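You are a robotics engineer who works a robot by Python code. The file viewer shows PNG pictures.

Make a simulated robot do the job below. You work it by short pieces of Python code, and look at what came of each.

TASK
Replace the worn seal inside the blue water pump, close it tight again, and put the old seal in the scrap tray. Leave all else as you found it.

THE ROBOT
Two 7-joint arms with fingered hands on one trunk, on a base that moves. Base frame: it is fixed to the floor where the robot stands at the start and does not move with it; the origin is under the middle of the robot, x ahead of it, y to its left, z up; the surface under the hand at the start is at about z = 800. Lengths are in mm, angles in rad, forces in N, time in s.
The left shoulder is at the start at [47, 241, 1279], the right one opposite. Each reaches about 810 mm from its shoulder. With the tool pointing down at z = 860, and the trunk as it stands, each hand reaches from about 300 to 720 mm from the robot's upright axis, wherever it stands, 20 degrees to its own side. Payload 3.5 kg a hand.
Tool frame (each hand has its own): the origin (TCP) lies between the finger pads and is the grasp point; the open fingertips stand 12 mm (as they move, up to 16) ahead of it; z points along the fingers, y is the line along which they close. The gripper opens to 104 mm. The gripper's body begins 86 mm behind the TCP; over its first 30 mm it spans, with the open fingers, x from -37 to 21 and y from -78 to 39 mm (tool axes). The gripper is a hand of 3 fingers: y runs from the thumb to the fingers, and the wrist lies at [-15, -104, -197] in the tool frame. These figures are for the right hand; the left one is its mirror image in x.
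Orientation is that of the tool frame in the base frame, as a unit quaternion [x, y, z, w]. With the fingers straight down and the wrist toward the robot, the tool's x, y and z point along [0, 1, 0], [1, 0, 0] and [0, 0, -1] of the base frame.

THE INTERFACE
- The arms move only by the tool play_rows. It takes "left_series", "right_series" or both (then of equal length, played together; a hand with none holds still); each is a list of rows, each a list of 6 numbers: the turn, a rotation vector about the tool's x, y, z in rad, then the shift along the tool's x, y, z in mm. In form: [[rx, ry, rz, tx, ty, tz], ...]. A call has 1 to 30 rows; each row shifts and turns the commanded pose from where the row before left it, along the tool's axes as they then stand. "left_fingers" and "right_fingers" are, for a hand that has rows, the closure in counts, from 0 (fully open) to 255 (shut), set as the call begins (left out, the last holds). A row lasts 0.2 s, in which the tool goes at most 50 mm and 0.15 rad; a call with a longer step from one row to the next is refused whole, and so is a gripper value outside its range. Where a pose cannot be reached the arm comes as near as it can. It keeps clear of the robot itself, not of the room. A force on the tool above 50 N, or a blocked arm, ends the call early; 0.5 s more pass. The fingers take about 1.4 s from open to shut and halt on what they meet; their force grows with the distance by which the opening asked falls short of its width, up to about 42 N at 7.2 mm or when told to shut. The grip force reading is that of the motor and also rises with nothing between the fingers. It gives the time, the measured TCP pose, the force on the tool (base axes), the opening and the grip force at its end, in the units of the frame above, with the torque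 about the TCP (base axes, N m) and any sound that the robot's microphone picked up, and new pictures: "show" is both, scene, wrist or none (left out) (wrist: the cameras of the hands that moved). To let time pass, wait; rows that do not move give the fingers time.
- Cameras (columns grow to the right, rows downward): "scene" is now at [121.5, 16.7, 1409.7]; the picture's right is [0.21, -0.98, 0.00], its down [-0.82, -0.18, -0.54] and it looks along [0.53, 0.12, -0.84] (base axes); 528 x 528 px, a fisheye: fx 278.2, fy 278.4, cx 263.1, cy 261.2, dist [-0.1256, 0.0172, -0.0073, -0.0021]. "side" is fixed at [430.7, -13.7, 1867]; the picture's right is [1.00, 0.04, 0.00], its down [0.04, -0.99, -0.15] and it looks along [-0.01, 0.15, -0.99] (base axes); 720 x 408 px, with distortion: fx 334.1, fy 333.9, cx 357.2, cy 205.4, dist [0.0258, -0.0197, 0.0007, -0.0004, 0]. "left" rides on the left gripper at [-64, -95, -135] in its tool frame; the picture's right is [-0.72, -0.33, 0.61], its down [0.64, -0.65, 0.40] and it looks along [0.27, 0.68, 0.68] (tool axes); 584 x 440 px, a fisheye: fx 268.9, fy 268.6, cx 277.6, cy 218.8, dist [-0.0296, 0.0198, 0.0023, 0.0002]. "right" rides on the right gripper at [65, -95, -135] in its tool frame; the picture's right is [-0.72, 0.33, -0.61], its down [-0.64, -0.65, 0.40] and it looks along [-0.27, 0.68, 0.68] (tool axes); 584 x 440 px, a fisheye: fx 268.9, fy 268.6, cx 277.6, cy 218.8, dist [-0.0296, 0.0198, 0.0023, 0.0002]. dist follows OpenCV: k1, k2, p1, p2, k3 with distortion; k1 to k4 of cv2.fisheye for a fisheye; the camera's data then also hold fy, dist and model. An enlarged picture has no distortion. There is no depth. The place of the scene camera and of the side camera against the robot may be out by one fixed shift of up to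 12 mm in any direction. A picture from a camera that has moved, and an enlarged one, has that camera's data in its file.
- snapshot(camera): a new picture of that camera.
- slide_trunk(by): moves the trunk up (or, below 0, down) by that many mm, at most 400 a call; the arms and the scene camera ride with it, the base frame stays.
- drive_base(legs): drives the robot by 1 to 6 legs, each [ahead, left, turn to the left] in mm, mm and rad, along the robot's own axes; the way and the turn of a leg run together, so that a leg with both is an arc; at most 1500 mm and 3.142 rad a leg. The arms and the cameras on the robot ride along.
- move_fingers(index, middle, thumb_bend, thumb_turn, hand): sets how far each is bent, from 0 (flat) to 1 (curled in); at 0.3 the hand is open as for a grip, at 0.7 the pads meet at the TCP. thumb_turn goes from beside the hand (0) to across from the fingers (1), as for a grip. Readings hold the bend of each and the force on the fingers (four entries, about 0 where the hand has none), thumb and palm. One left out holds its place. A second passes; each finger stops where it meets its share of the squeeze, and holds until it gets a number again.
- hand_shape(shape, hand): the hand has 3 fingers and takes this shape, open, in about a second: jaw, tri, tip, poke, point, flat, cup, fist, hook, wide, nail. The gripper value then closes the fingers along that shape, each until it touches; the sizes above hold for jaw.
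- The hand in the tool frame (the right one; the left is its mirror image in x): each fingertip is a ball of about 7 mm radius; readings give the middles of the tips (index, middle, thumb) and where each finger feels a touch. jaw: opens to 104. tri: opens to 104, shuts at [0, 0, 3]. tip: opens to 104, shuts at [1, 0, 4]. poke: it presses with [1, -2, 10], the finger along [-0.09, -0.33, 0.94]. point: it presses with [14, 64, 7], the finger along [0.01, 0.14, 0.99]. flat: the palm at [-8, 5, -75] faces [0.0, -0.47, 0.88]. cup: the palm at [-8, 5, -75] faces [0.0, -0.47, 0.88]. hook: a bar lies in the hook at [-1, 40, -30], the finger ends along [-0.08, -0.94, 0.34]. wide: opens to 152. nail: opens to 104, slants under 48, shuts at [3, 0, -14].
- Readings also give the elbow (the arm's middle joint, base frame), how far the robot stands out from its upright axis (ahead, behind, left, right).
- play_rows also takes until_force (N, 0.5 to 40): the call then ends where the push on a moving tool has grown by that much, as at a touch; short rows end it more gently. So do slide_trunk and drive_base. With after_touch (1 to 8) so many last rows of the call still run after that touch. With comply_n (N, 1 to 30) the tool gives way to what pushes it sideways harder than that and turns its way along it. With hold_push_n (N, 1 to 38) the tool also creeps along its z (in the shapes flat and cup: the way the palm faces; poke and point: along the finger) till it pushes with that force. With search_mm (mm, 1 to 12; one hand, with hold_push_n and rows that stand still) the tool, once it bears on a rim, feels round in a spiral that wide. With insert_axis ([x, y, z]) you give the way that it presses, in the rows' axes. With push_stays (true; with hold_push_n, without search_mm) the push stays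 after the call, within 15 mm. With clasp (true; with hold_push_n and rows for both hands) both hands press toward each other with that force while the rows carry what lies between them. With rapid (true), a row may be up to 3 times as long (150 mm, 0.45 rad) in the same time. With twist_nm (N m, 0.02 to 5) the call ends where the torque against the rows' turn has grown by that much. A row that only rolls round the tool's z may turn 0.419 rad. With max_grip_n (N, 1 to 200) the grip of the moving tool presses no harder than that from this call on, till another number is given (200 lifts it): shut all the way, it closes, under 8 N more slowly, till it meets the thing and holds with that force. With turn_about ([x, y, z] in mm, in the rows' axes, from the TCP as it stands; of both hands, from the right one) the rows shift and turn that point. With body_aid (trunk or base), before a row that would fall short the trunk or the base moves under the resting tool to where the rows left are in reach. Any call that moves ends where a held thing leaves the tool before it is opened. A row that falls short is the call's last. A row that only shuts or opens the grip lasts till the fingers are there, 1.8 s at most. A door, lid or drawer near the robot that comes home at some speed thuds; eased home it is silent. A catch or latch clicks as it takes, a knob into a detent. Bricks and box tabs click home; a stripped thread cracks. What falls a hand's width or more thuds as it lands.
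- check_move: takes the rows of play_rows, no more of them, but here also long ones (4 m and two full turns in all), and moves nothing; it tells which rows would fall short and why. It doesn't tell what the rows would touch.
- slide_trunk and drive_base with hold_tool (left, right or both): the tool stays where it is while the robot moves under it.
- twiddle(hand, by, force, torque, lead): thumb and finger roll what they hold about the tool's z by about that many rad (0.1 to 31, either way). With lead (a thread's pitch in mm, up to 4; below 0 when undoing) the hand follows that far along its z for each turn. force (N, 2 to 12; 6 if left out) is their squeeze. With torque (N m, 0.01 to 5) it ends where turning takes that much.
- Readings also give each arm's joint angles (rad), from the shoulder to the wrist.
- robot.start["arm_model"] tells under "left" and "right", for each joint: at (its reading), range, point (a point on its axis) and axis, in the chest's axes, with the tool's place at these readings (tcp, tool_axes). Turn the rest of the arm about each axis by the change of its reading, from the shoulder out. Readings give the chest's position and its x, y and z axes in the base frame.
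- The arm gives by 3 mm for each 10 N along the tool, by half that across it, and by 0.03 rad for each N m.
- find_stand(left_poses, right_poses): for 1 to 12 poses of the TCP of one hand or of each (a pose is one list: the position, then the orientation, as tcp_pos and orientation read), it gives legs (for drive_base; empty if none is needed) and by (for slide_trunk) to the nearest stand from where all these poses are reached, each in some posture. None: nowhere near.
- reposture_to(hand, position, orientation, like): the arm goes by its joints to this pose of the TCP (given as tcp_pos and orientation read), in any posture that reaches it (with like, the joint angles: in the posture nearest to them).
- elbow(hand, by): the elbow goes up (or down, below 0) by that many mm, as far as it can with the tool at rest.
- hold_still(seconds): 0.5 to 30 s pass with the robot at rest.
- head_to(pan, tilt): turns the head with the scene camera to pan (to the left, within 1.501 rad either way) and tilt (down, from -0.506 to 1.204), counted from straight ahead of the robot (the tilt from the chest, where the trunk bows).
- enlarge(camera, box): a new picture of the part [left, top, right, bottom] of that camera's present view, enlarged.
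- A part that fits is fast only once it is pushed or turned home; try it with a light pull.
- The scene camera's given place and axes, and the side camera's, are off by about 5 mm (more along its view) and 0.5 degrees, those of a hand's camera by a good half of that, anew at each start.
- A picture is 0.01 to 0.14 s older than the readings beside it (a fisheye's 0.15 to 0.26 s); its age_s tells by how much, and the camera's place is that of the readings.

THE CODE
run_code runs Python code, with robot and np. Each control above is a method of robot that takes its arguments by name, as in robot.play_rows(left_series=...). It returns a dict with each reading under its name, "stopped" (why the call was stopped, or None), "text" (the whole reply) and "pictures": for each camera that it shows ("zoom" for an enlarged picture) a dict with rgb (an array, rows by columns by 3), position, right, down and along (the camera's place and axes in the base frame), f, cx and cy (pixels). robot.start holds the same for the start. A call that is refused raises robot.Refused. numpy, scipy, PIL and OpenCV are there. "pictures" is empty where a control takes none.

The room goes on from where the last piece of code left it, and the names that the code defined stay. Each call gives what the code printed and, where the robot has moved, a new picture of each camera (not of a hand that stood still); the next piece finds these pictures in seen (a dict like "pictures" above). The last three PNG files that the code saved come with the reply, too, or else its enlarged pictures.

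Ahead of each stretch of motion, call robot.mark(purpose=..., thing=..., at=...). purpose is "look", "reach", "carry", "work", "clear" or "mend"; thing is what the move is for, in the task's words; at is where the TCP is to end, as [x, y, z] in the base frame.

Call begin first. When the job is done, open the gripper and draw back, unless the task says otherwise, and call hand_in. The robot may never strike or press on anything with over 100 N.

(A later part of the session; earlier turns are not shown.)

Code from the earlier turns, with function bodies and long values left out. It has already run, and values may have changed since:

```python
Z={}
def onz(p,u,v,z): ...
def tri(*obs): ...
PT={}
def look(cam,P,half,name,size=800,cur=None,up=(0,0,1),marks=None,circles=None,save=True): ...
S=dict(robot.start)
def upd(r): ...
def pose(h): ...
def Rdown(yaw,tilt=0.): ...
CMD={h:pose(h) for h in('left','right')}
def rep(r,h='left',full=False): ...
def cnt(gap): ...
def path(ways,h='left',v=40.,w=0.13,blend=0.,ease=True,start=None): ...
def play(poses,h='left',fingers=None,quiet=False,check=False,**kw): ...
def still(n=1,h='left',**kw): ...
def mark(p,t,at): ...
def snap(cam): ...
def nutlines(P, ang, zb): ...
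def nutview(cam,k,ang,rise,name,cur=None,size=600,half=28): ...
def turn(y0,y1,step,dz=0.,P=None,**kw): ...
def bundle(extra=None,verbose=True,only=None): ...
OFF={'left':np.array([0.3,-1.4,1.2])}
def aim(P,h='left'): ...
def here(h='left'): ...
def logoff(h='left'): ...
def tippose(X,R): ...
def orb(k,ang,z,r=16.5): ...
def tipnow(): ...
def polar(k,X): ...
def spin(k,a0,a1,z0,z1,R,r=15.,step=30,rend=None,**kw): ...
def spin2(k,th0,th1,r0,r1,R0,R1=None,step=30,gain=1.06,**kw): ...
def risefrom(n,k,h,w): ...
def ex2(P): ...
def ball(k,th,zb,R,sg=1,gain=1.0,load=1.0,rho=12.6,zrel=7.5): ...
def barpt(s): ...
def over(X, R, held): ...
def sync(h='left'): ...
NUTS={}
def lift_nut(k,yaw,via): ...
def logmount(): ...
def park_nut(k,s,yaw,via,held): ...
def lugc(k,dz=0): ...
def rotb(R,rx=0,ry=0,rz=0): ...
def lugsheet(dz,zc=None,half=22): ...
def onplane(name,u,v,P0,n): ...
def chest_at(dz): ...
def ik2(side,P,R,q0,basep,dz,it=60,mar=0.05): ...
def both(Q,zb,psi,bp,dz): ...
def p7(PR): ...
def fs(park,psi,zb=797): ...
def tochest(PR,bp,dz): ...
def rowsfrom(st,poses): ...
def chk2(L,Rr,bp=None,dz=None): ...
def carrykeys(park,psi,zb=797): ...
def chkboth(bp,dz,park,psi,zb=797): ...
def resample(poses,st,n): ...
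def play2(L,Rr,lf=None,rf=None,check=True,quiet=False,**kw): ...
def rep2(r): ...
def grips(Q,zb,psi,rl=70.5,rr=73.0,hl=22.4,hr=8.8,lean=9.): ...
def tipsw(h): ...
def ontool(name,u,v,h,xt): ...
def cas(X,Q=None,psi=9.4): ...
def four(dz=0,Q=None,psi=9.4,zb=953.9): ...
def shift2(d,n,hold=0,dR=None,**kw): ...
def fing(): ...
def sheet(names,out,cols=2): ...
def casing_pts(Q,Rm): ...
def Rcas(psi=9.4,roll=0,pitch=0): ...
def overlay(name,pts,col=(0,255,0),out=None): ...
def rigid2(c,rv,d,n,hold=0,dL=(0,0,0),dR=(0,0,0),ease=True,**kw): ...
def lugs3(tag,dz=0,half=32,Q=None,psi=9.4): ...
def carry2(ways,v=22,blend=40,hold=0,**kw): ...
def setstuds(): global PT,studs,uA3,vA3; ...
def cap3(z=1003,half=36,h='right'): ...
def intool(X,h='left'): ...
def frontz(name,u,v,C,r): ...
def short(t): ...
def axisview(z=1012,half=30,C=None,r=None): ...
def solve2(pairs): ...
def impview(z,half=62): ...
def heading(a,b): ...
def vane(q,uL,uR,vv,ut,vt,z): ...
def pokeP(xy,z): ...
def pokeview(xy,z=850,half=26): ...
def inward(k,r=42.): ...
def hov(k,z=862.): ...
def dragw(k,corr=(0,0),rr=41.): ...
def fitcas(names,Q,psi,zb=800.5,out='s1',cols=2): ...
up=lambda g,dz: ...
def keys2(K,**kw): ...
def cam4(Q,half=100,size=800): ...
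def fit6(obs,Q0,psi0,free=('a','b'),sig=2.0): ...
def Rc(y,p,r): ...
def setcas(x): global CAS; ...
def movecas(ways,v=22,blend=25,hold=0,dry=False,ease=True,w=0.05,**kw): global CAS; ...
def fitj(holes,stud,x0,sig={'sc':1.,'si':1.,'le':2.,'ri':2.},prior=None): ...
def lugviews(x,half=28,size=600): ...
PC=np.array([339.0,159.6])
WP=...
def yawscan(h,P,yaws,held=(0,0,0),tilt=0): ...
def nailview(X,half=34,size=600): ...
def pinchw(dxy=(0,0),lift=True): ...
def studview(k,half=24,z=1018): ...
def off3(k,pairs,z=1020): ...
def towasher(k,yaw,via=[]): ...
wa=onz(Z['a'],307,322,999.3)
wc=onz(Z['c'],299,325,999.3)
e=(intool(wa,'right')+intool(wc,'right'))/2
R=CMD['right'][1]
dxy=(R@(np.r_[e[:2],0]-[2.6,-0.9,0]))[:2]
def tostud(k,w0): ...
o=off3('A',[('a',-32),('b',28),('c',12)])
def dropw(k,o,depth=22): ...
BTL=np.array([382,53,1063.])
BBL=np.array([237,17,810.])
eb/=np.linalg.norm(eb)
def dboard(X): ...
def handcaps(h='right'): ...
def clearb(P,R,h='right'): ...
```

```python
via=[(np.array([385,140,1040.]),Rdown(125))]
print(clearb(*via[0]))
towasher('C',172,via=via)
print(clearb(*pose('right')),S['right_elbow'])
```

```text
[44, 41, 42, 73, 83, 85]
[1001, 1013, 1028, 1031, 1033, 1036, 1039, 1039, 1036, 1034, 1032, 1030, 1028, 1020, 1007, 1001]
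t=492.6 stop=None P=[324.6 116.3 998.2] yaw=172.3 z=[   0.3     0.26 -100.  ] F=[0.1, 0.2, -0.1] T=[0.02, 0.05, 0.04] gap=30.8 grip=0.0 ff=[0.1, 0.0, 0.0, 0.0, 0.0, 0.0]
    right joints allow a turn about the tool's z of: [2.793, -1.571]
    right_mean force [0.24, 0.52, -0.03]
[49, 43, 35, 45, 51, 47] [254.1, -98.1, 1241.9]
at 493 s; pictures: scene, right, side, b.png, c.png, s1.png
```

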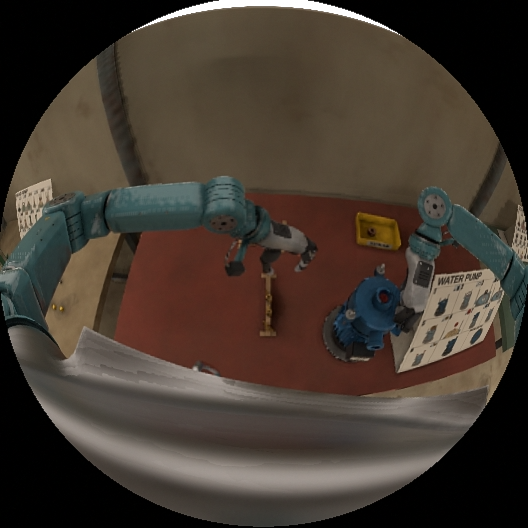

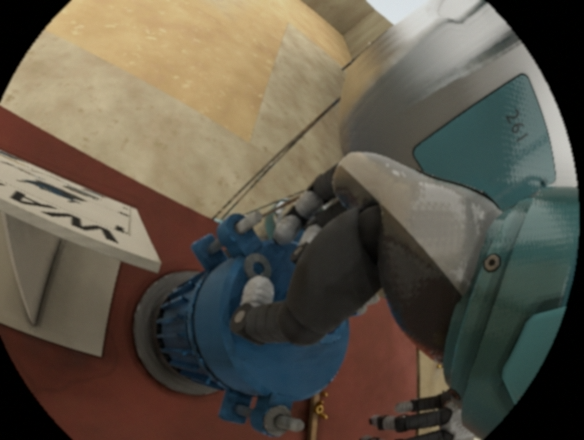

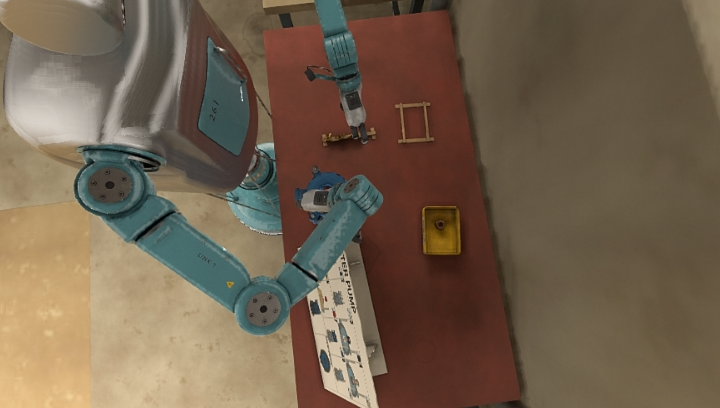

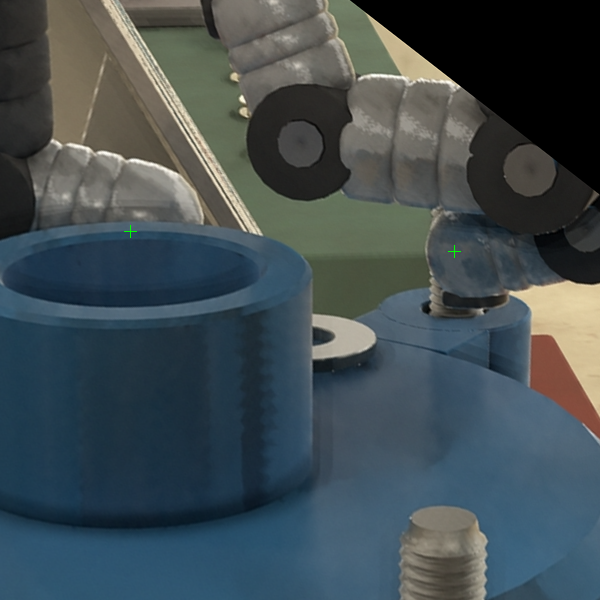

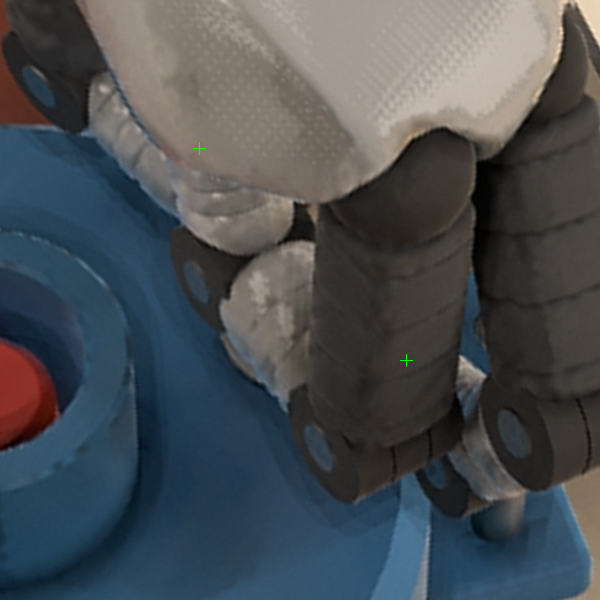

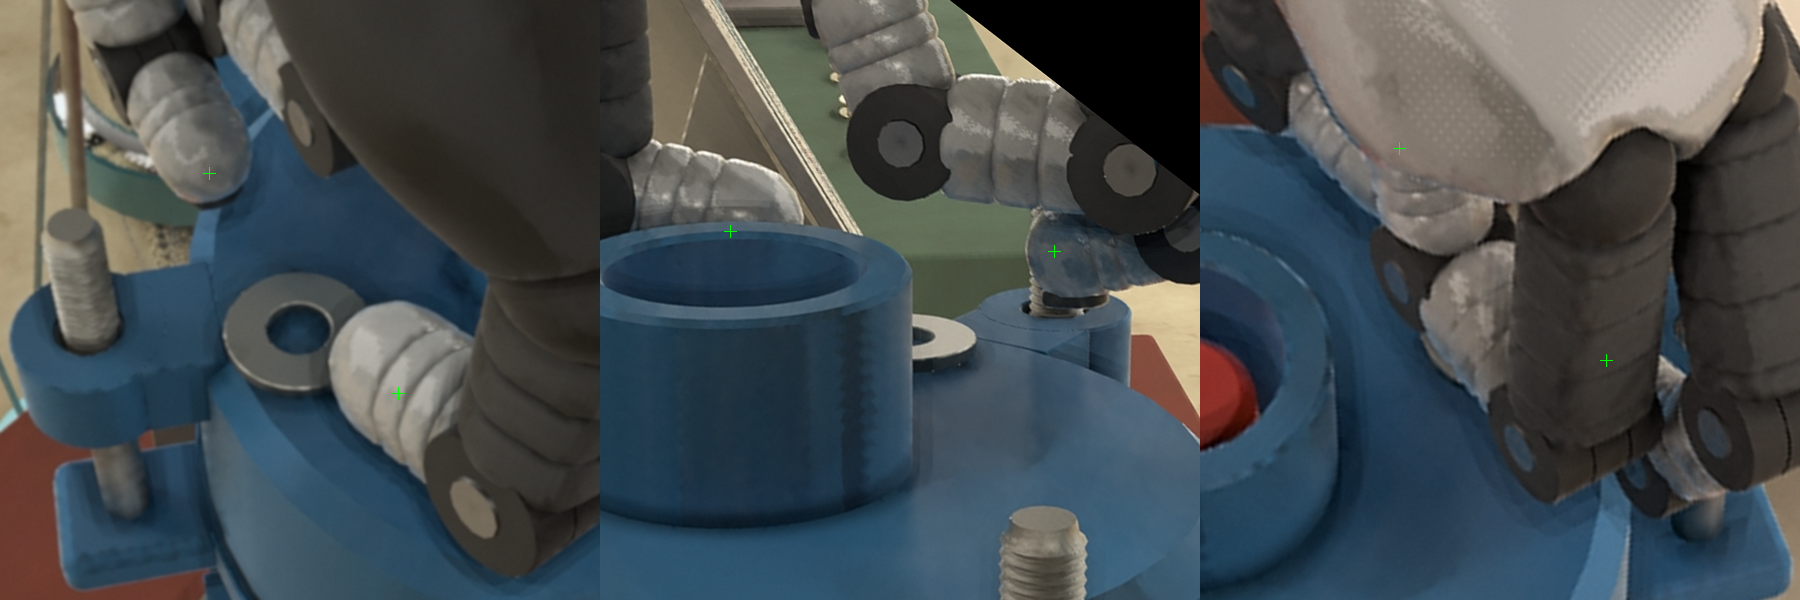

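```python
wa=onz(Z['a'],299,328,999.3); wt=tri((Z['a'],299,328),(Z['b'],302,336)); print(wa,wt,intool(wa,'right'),intool(wt[0],'right'))
sc=onz(Z['a'],69,227,1017.8); print('stud',sc,PT['C'])
e=intool(wa,'right'); R=CMD['right'][1]; dxy=(R@(np.r_[e[:2],0]-[2.6,-0.9,0]))[:2]; print(dxy)
pinchw(dxy)
if S['right_finger_gap']>9: tostud('C',wa)
```

```text
[323.69 115.42 999.3 ] (array([323.69, 115.11, 999.91]), [0.32, 0.32]) [ 0.99  0.79 -1.11] [ 1.3   0.74 -1.71]
stud [ 303.66   94.26 1017.8 ] [ 302.98   95.42 1017.8 ]
[-1.44  1.83]
t=494.2 stop=None P=[321.3 118.1 989.2] yaw=172.1 z=[   0.3     0.26 -100.  ] F=[-1.4, 0.4, 4.1] T=[-0.02, -0.03, 0.0] gap=30.9 grip=0.0 ff=[2.4, 0.0, 0.1, 0.0, 2.2, 0.0]
    right joints allow a turn about the tool's z of: [4.363, -1.571]
    right_mean force [-0.4, 0.13, 0.87]
    right_touch [[3.9, 18.0, -7.0], None, [0.9, -23.3, -7.2]]
   tips [[2.4, 21.2, -14.7], [-9.6, -2.8, -46.8], [2.4, -23.1, -14.6]]
t=495.1 stop=None P=[321.1 118.3 989.2] yaw=172.1 z=[   0.3     0.26 -100.  ] F=[-1.5, 0.0, 3.8] T=[-0.05, 0.03, -0.01] gap=18.1 grip=0.2 ff=[4.3, 0.1, 0.1, 0.0, 1.4, 0.1]
    right joints allow a turn about the tool's z of: [4.189, -1.571]
    right_mean force [-0.93, -0.06, 3.59]
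    right_touch [[6.0, 13.5, -5.9], None, [2.6, -13.6, -8.1]]
   tips [[3.5, 13.9, -14.0], [-8.7, -3.7, -46.9], [1.8, -17.0, -15.5]]
t=496.3 stop=None P=[ 321.9  118.5 1017.9] yaw=172.1 z=[   0.58    0.24 -100.  ] F=[0.5, 0.2, -0.1] T=[-0.03, 0.0, -0.03] gap=13.5 grip=3.0 ff=[3.9, 0.0, 0.0, 0.0, 3.9, 0.1]
    right joints allow a turn about the tool's z of: [2.443, -1.571]
    right_touch [[4.6, 8.9, -7.1], None, [5.5, -10.8, -8.6]]
   tips [[2.8, 14.3, -13.3], [-8.2, -3.3, -54.2], [3.2, -16.6, -14.4]]
t=497.6 stop=None P=[ 301.6   97.9 1014.7] yaw=172.1 z=[   0.58    0.24 -100.  ] F=[0.0, -0.8, 0.3] T=[0.03, 0.01, -0.02] gap=13.5 grip=2.6 ff=[4.0, 0.1, 0.0, 0.0, 4.0, 0.0]
    right joints allow a turn about the tool's z of: [2.269, -1.745]
    right_mean force [-0.19, 0.07, -0.23]
    right_touch [[3.9, 9.7, -7.1], None, [5.2, -10.9, -8.0]]
at 498 s; pictures: scene, right, side, b.png, c.png, s1.png
```

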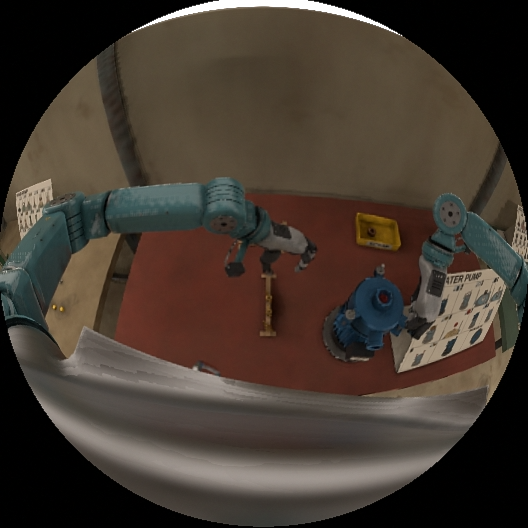

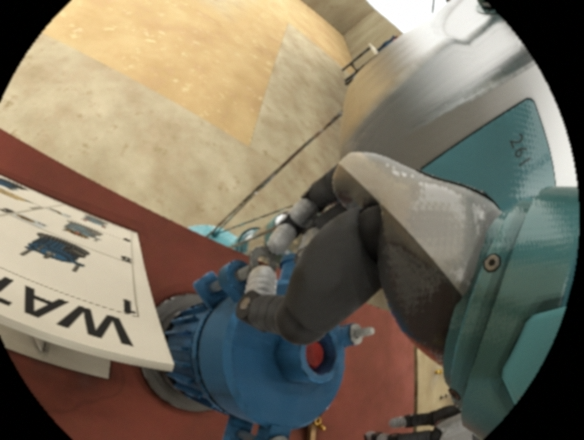

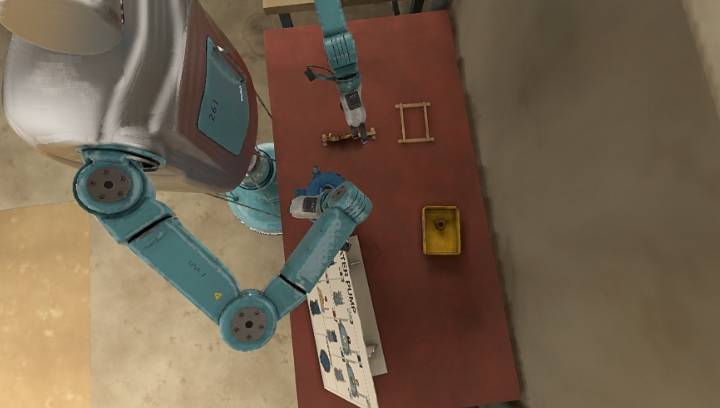

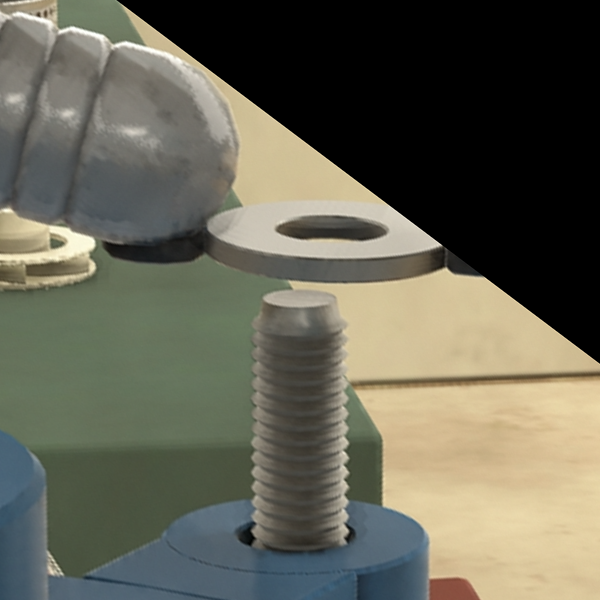

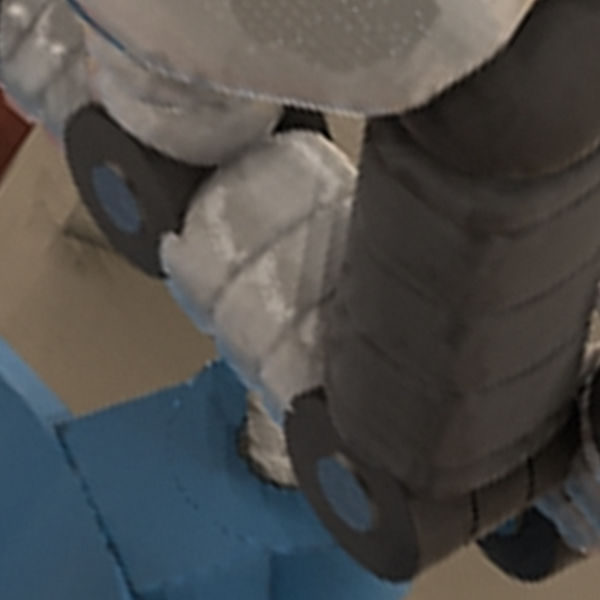

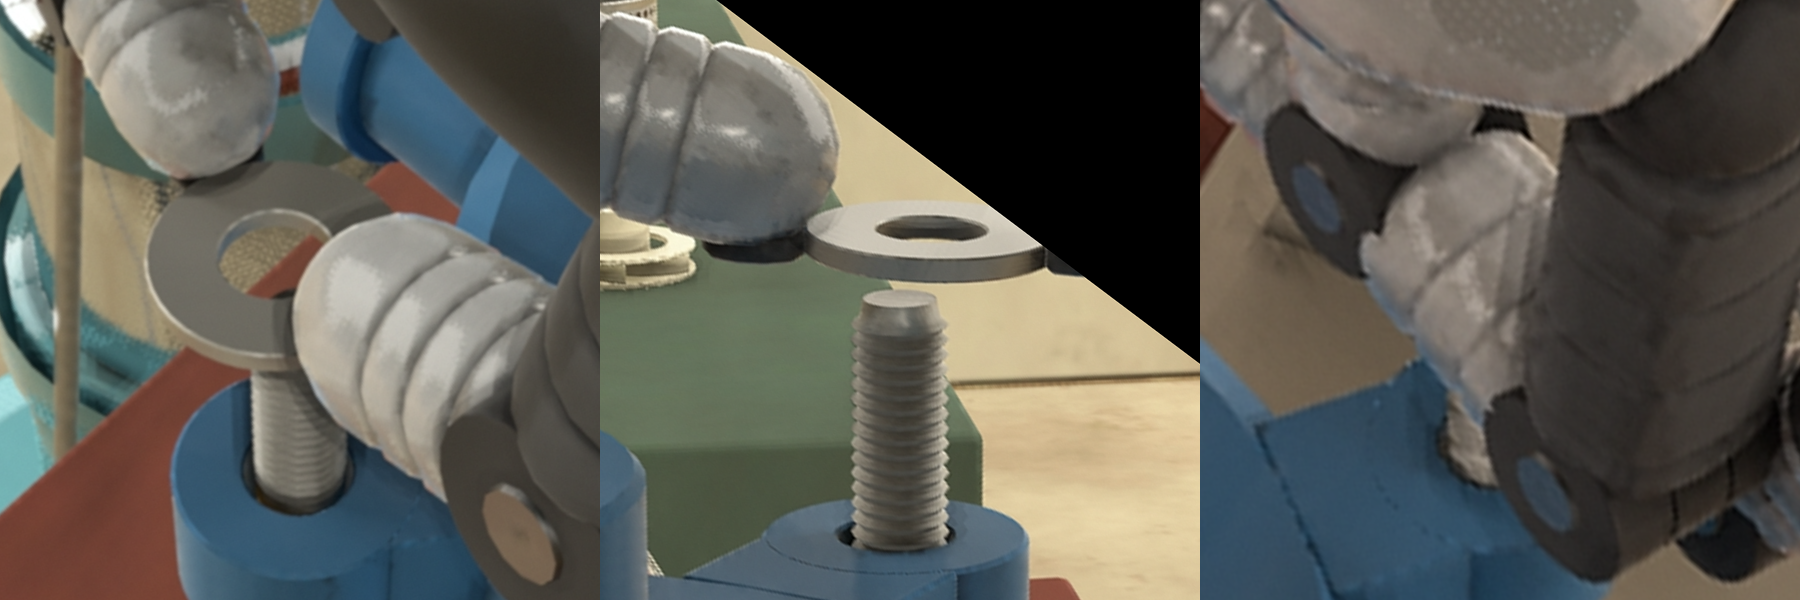

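```python
o=off3('C',[('a',-22),('b',32)])
r=dropw('C',o*0.92)
studview('C',z=1005)
print(clearb(*pose('right')))
```

```text
offset [-2.55 -0.12] res [-0.  0.]
t=499.8 stop=None P=[304.6  99.2 993.5] yaw=172.1 z=[   0.3     0.26 -100.  ] F=[0.2, -0.7, 0.2] T=[0.03, 0.01, -0.01] gap=13.5 grip=3.3 ff=[4.1, 0.1, 0.0, 0.0, 3.8, 0.0]
    right joints allow a turn about the tool's z of: [2.618, -1.92]
    right_touch [[4.1, 9.0, -7.4], None, [4.8, -11.2, -8.0]]
[33, 30, 24, 34, 37, 39]
at 500 s; pictures: scene, right, side, b.png, c.png, s1.png
```

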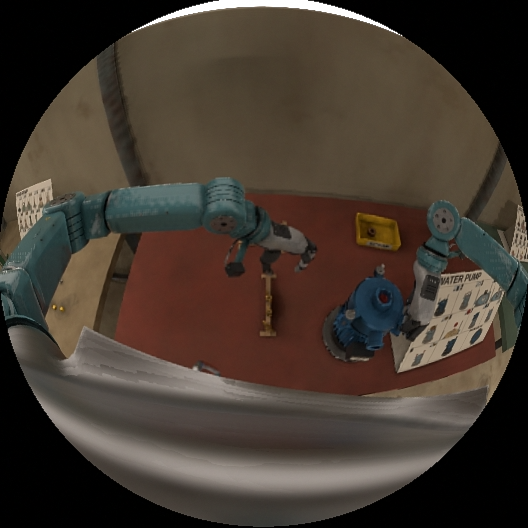

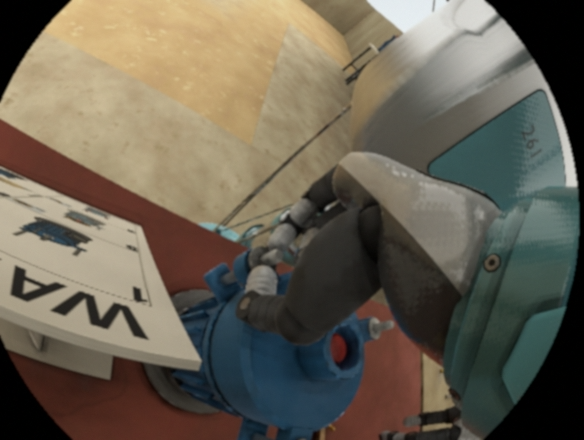

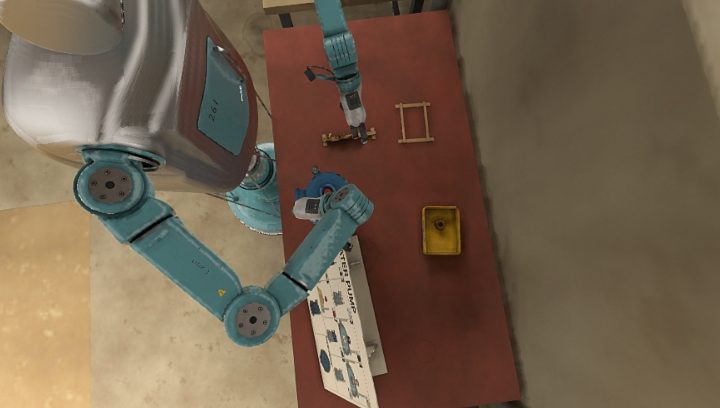

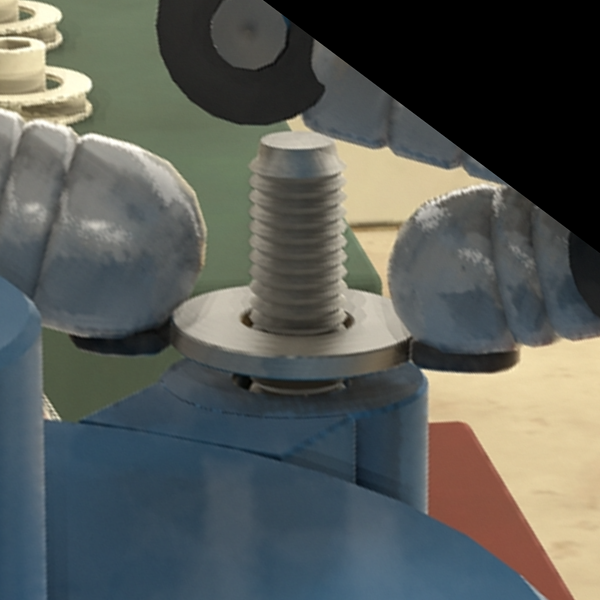

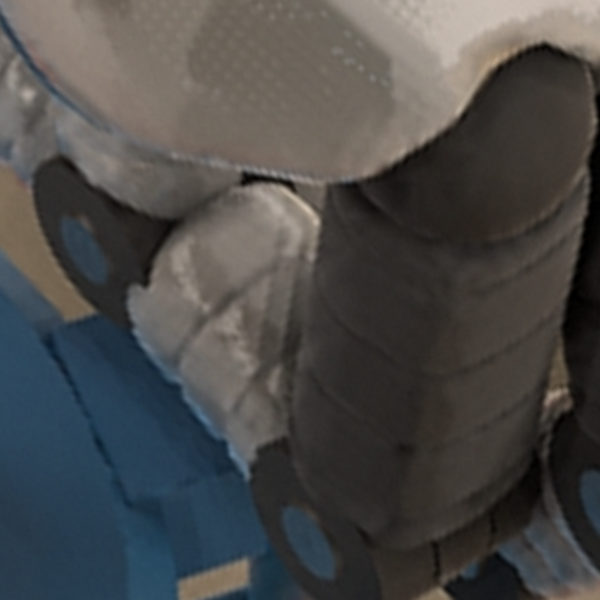

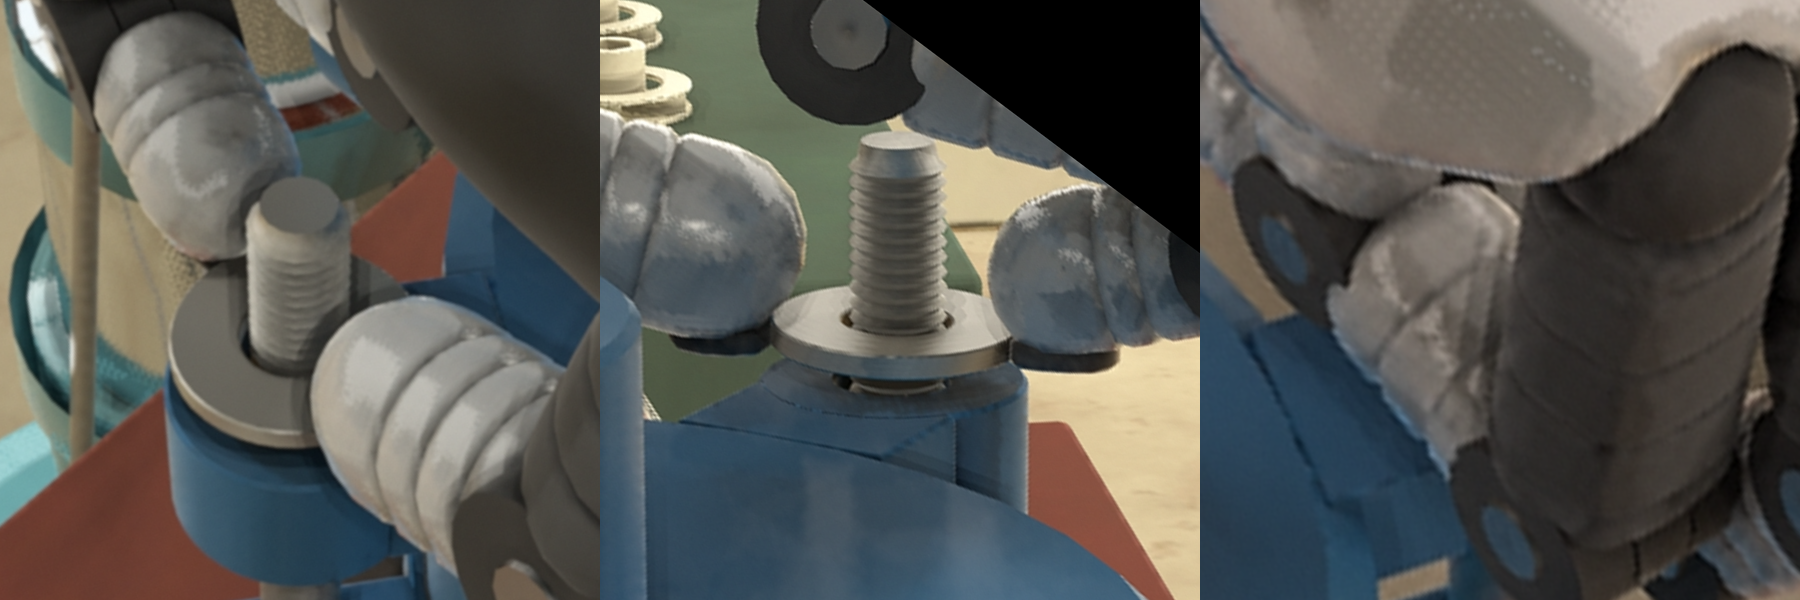

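```python
P0,R=CMD['right']
WAIT=(np.array([262,20,1075.]),Rdown(100))
mark('clear','washer',WAIT[0])
r=still(2,'right',fingers=cnt(30),quiet=True)
ways=[(P0+[0,0,40],R),(np.array([285,65,1062.]),Rdown(140)),WAIT]
ps=path(ways,'right',v=22,w=0.14,blend=14)
print(min(min(clearb(*p)) for p in ps),len(ps))
r=play(ps,'right',check=True)
for k in 'ABC': print(k,'left stud  ',yawscan('left',PT[k]+[0,0,-5],range(-135,1,15)))
R=Rdown(-70); tg=PT['C']+[0,0,-5]
print(robot.check_move(left_series=rowsfrom(pose('left'),[(pose('left')[0]+[0,0,80],pose('left')[1]),(tg+[0,0,40],R),(tg,R)]))['text'].split('\n')[0])
cam4([PC[0],PC[1],1005],half=105)
```

```text
26 13
t=504.2 stop=None P=[ 261.3   17.7 1075. ] yaw=100.2 z=[   0.62   -0.15 -100.  ] F=[0.4, 0.4, 0.1] T=[-0.03, 0.0, -0.03] gap=29.2 grip=0.1 ff=[0.0, 0.1, 0.0, 0.0, 0.0, 0.1]
    right joints allow a turn about the tool's z of: [0.873, -2.793]
A left stud   -135- -120+ -105+ -90+ -75+ -60+ -45+ -30+ -15+ 0+ 
B left stud   -135+ -120+ -105+ -90+ -75+ -60+ -45+ -30+ -15+ 0+ 
C left stud   -135- -120+ -105+ -90+ -75+ -60+ -45+ -30+ -15- 0- 
every row is in reach
at 504 s; pictures: scene, right, side, c.png, d.png, s1.png
```

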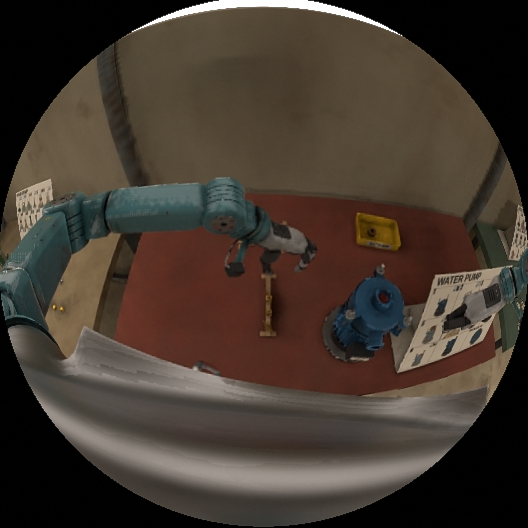

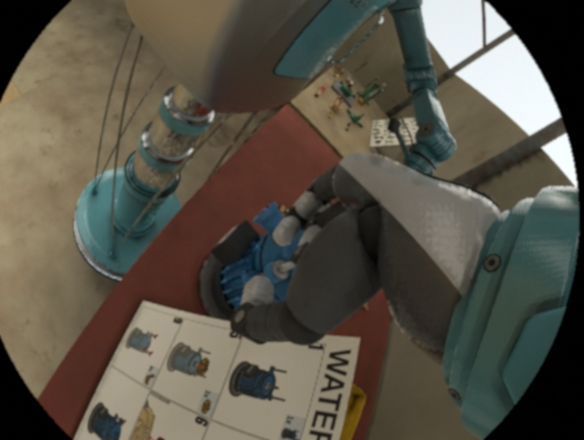

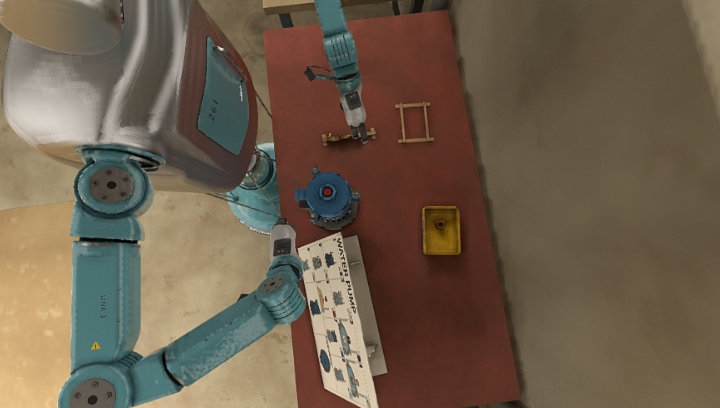

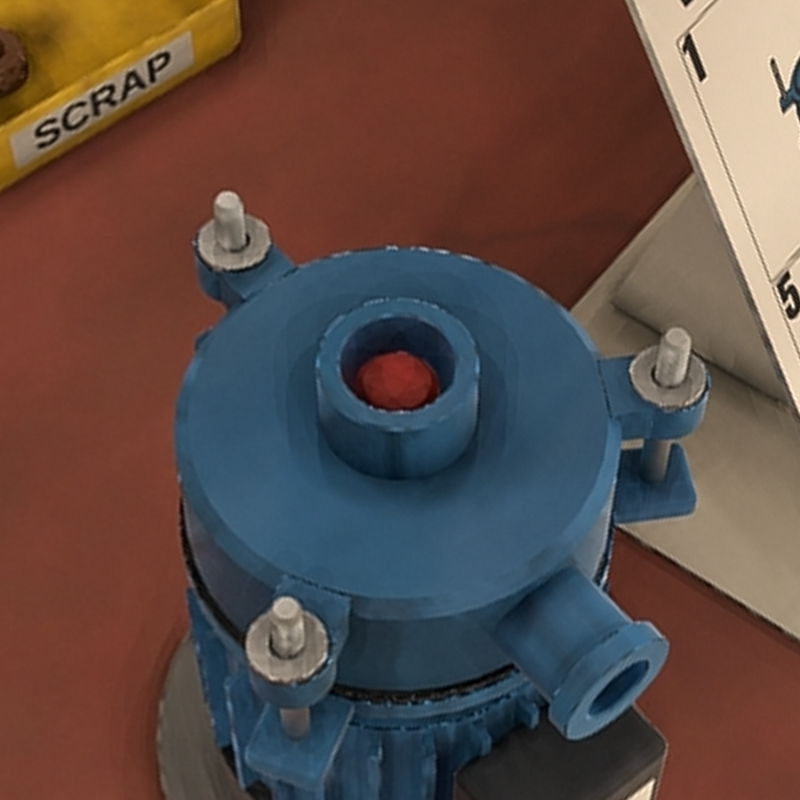

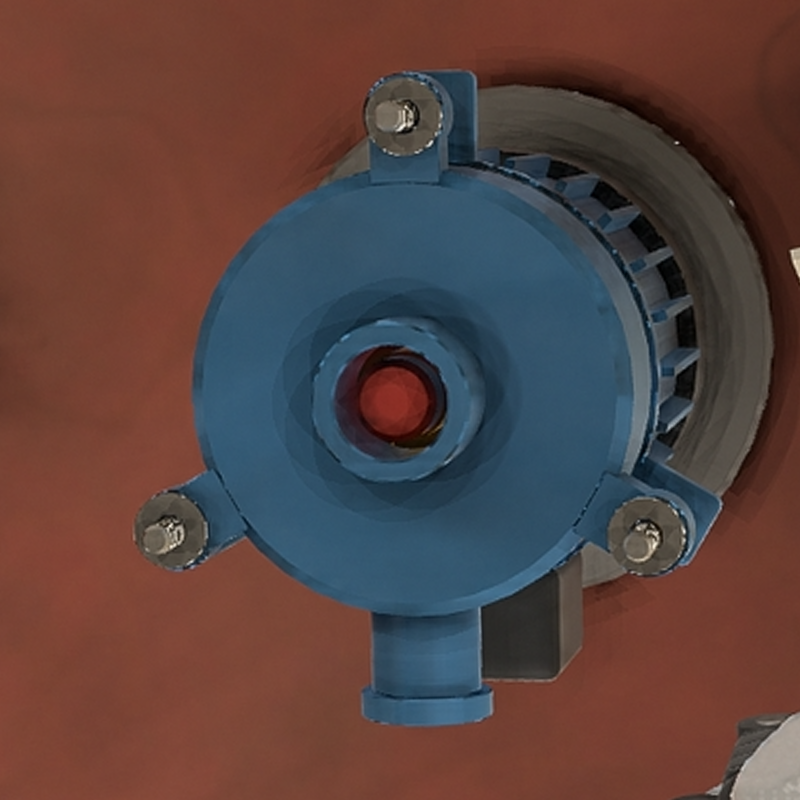

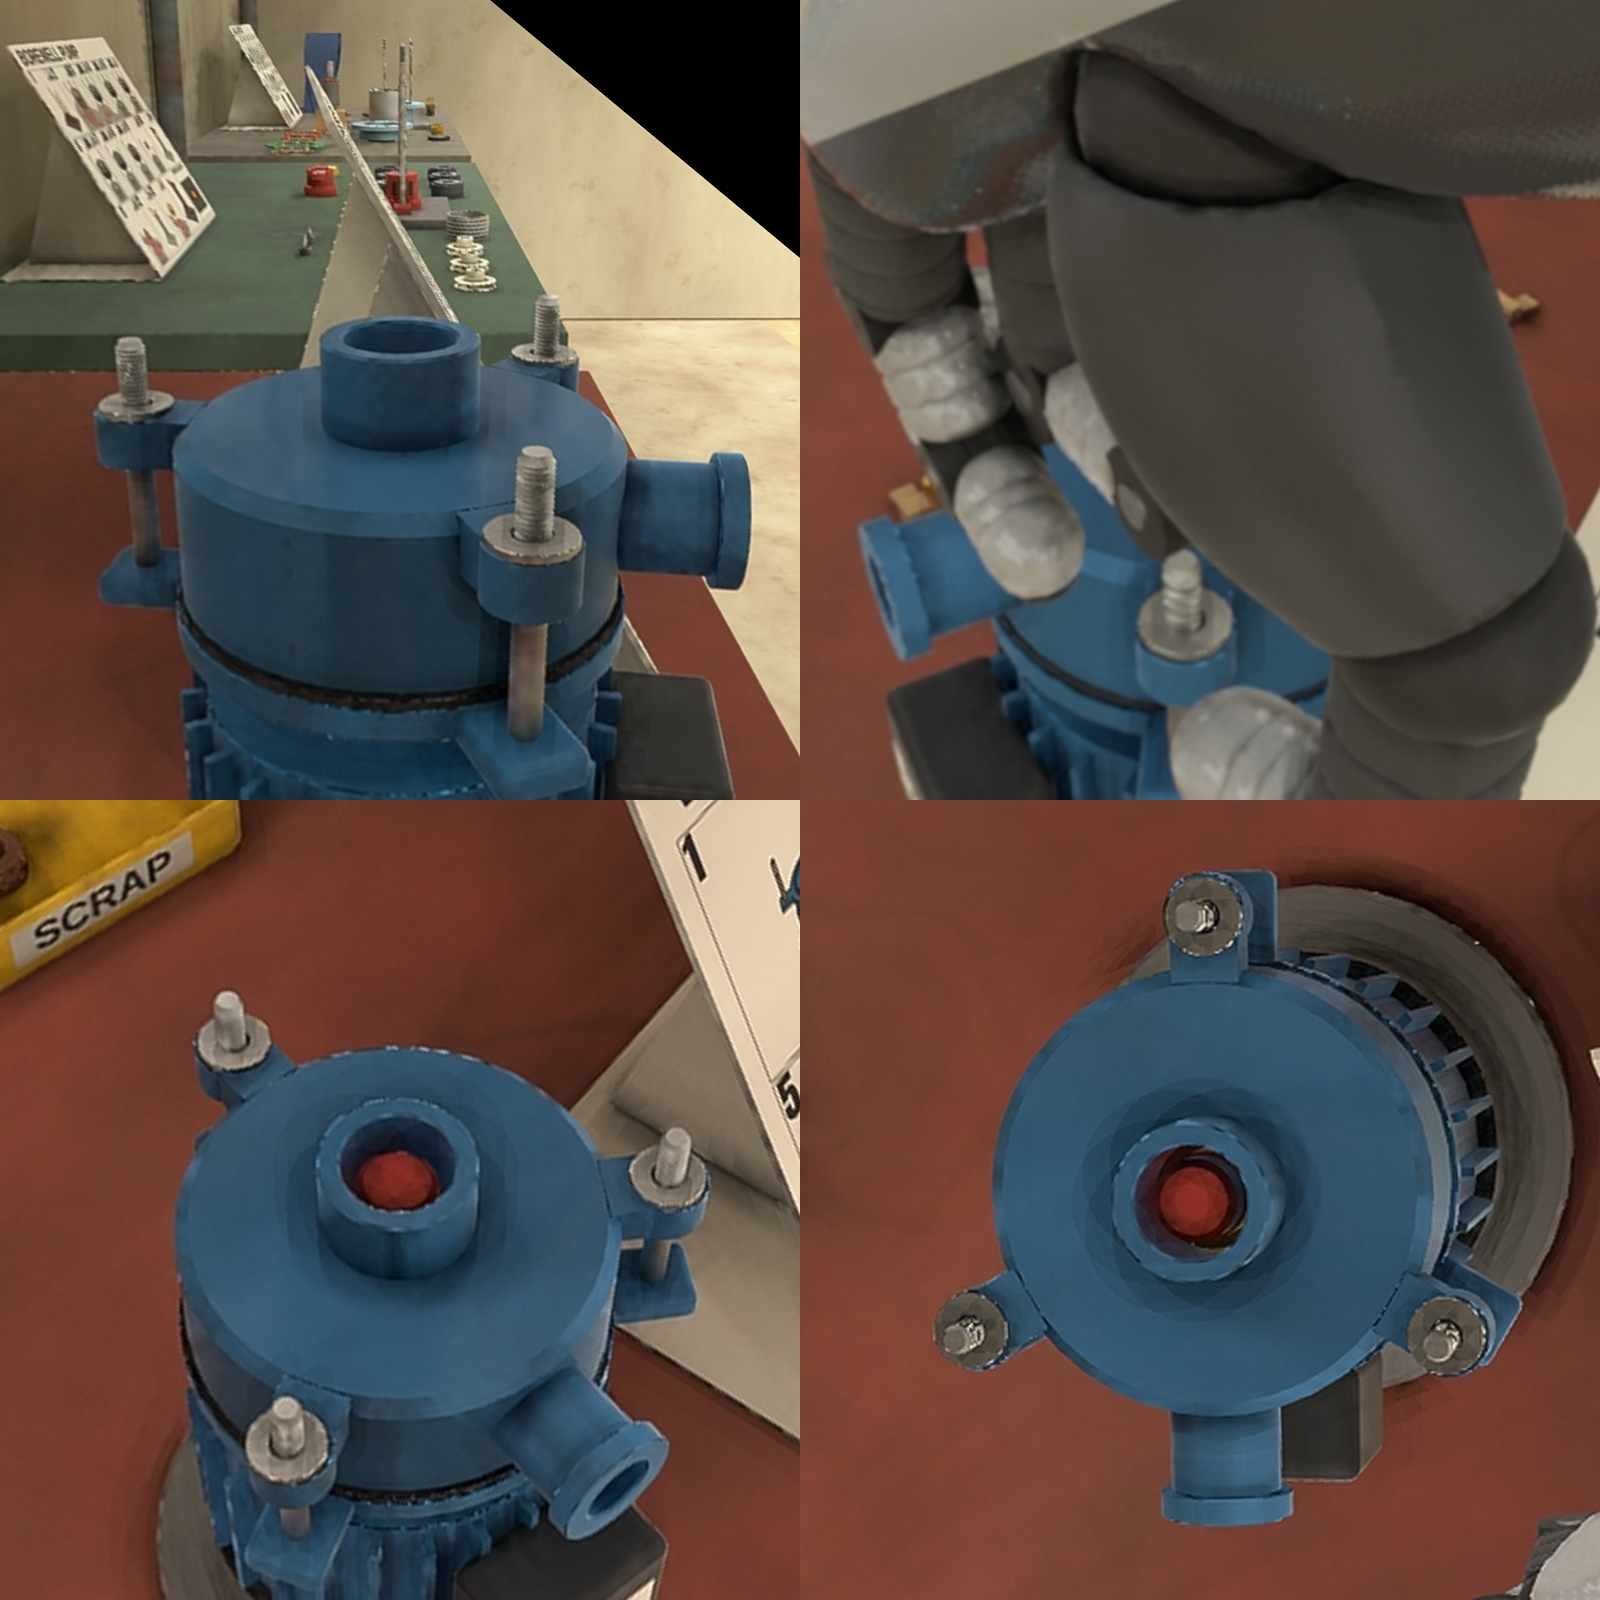

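```python
mark('reach','wing nut',NUTS['C']+[0,0,25])
r=upd(robot.hand_shape(shape='tip',hand='left')); rep(r,'left')
for cam,n in(('left','a'),('scene','b'),('side','c')): look(cam,[353,384,820],66,n,size=900,marks=[NUTS[k] for k in 'ABC'],up=(0,1,0) if cam=='side' else (0,0,1))
sheet(list('abc'),'s1',2)
```

```text
t=505.1 stop=None P=[396.8 363.8 964.1] yaw=-64.9 z=[  -0.5    -0.52 -100.  ] F=[-0.4, -0.2, -0.3] T=[0.01, -0.02, 0.01] gap=100.0 grip=0.1 ff=[0.0, 0.0, 0.0, 0.0, 0.0, 0.1]
at 505 s; pictures: scene, left, side, b.png, c.png, s1.png
```

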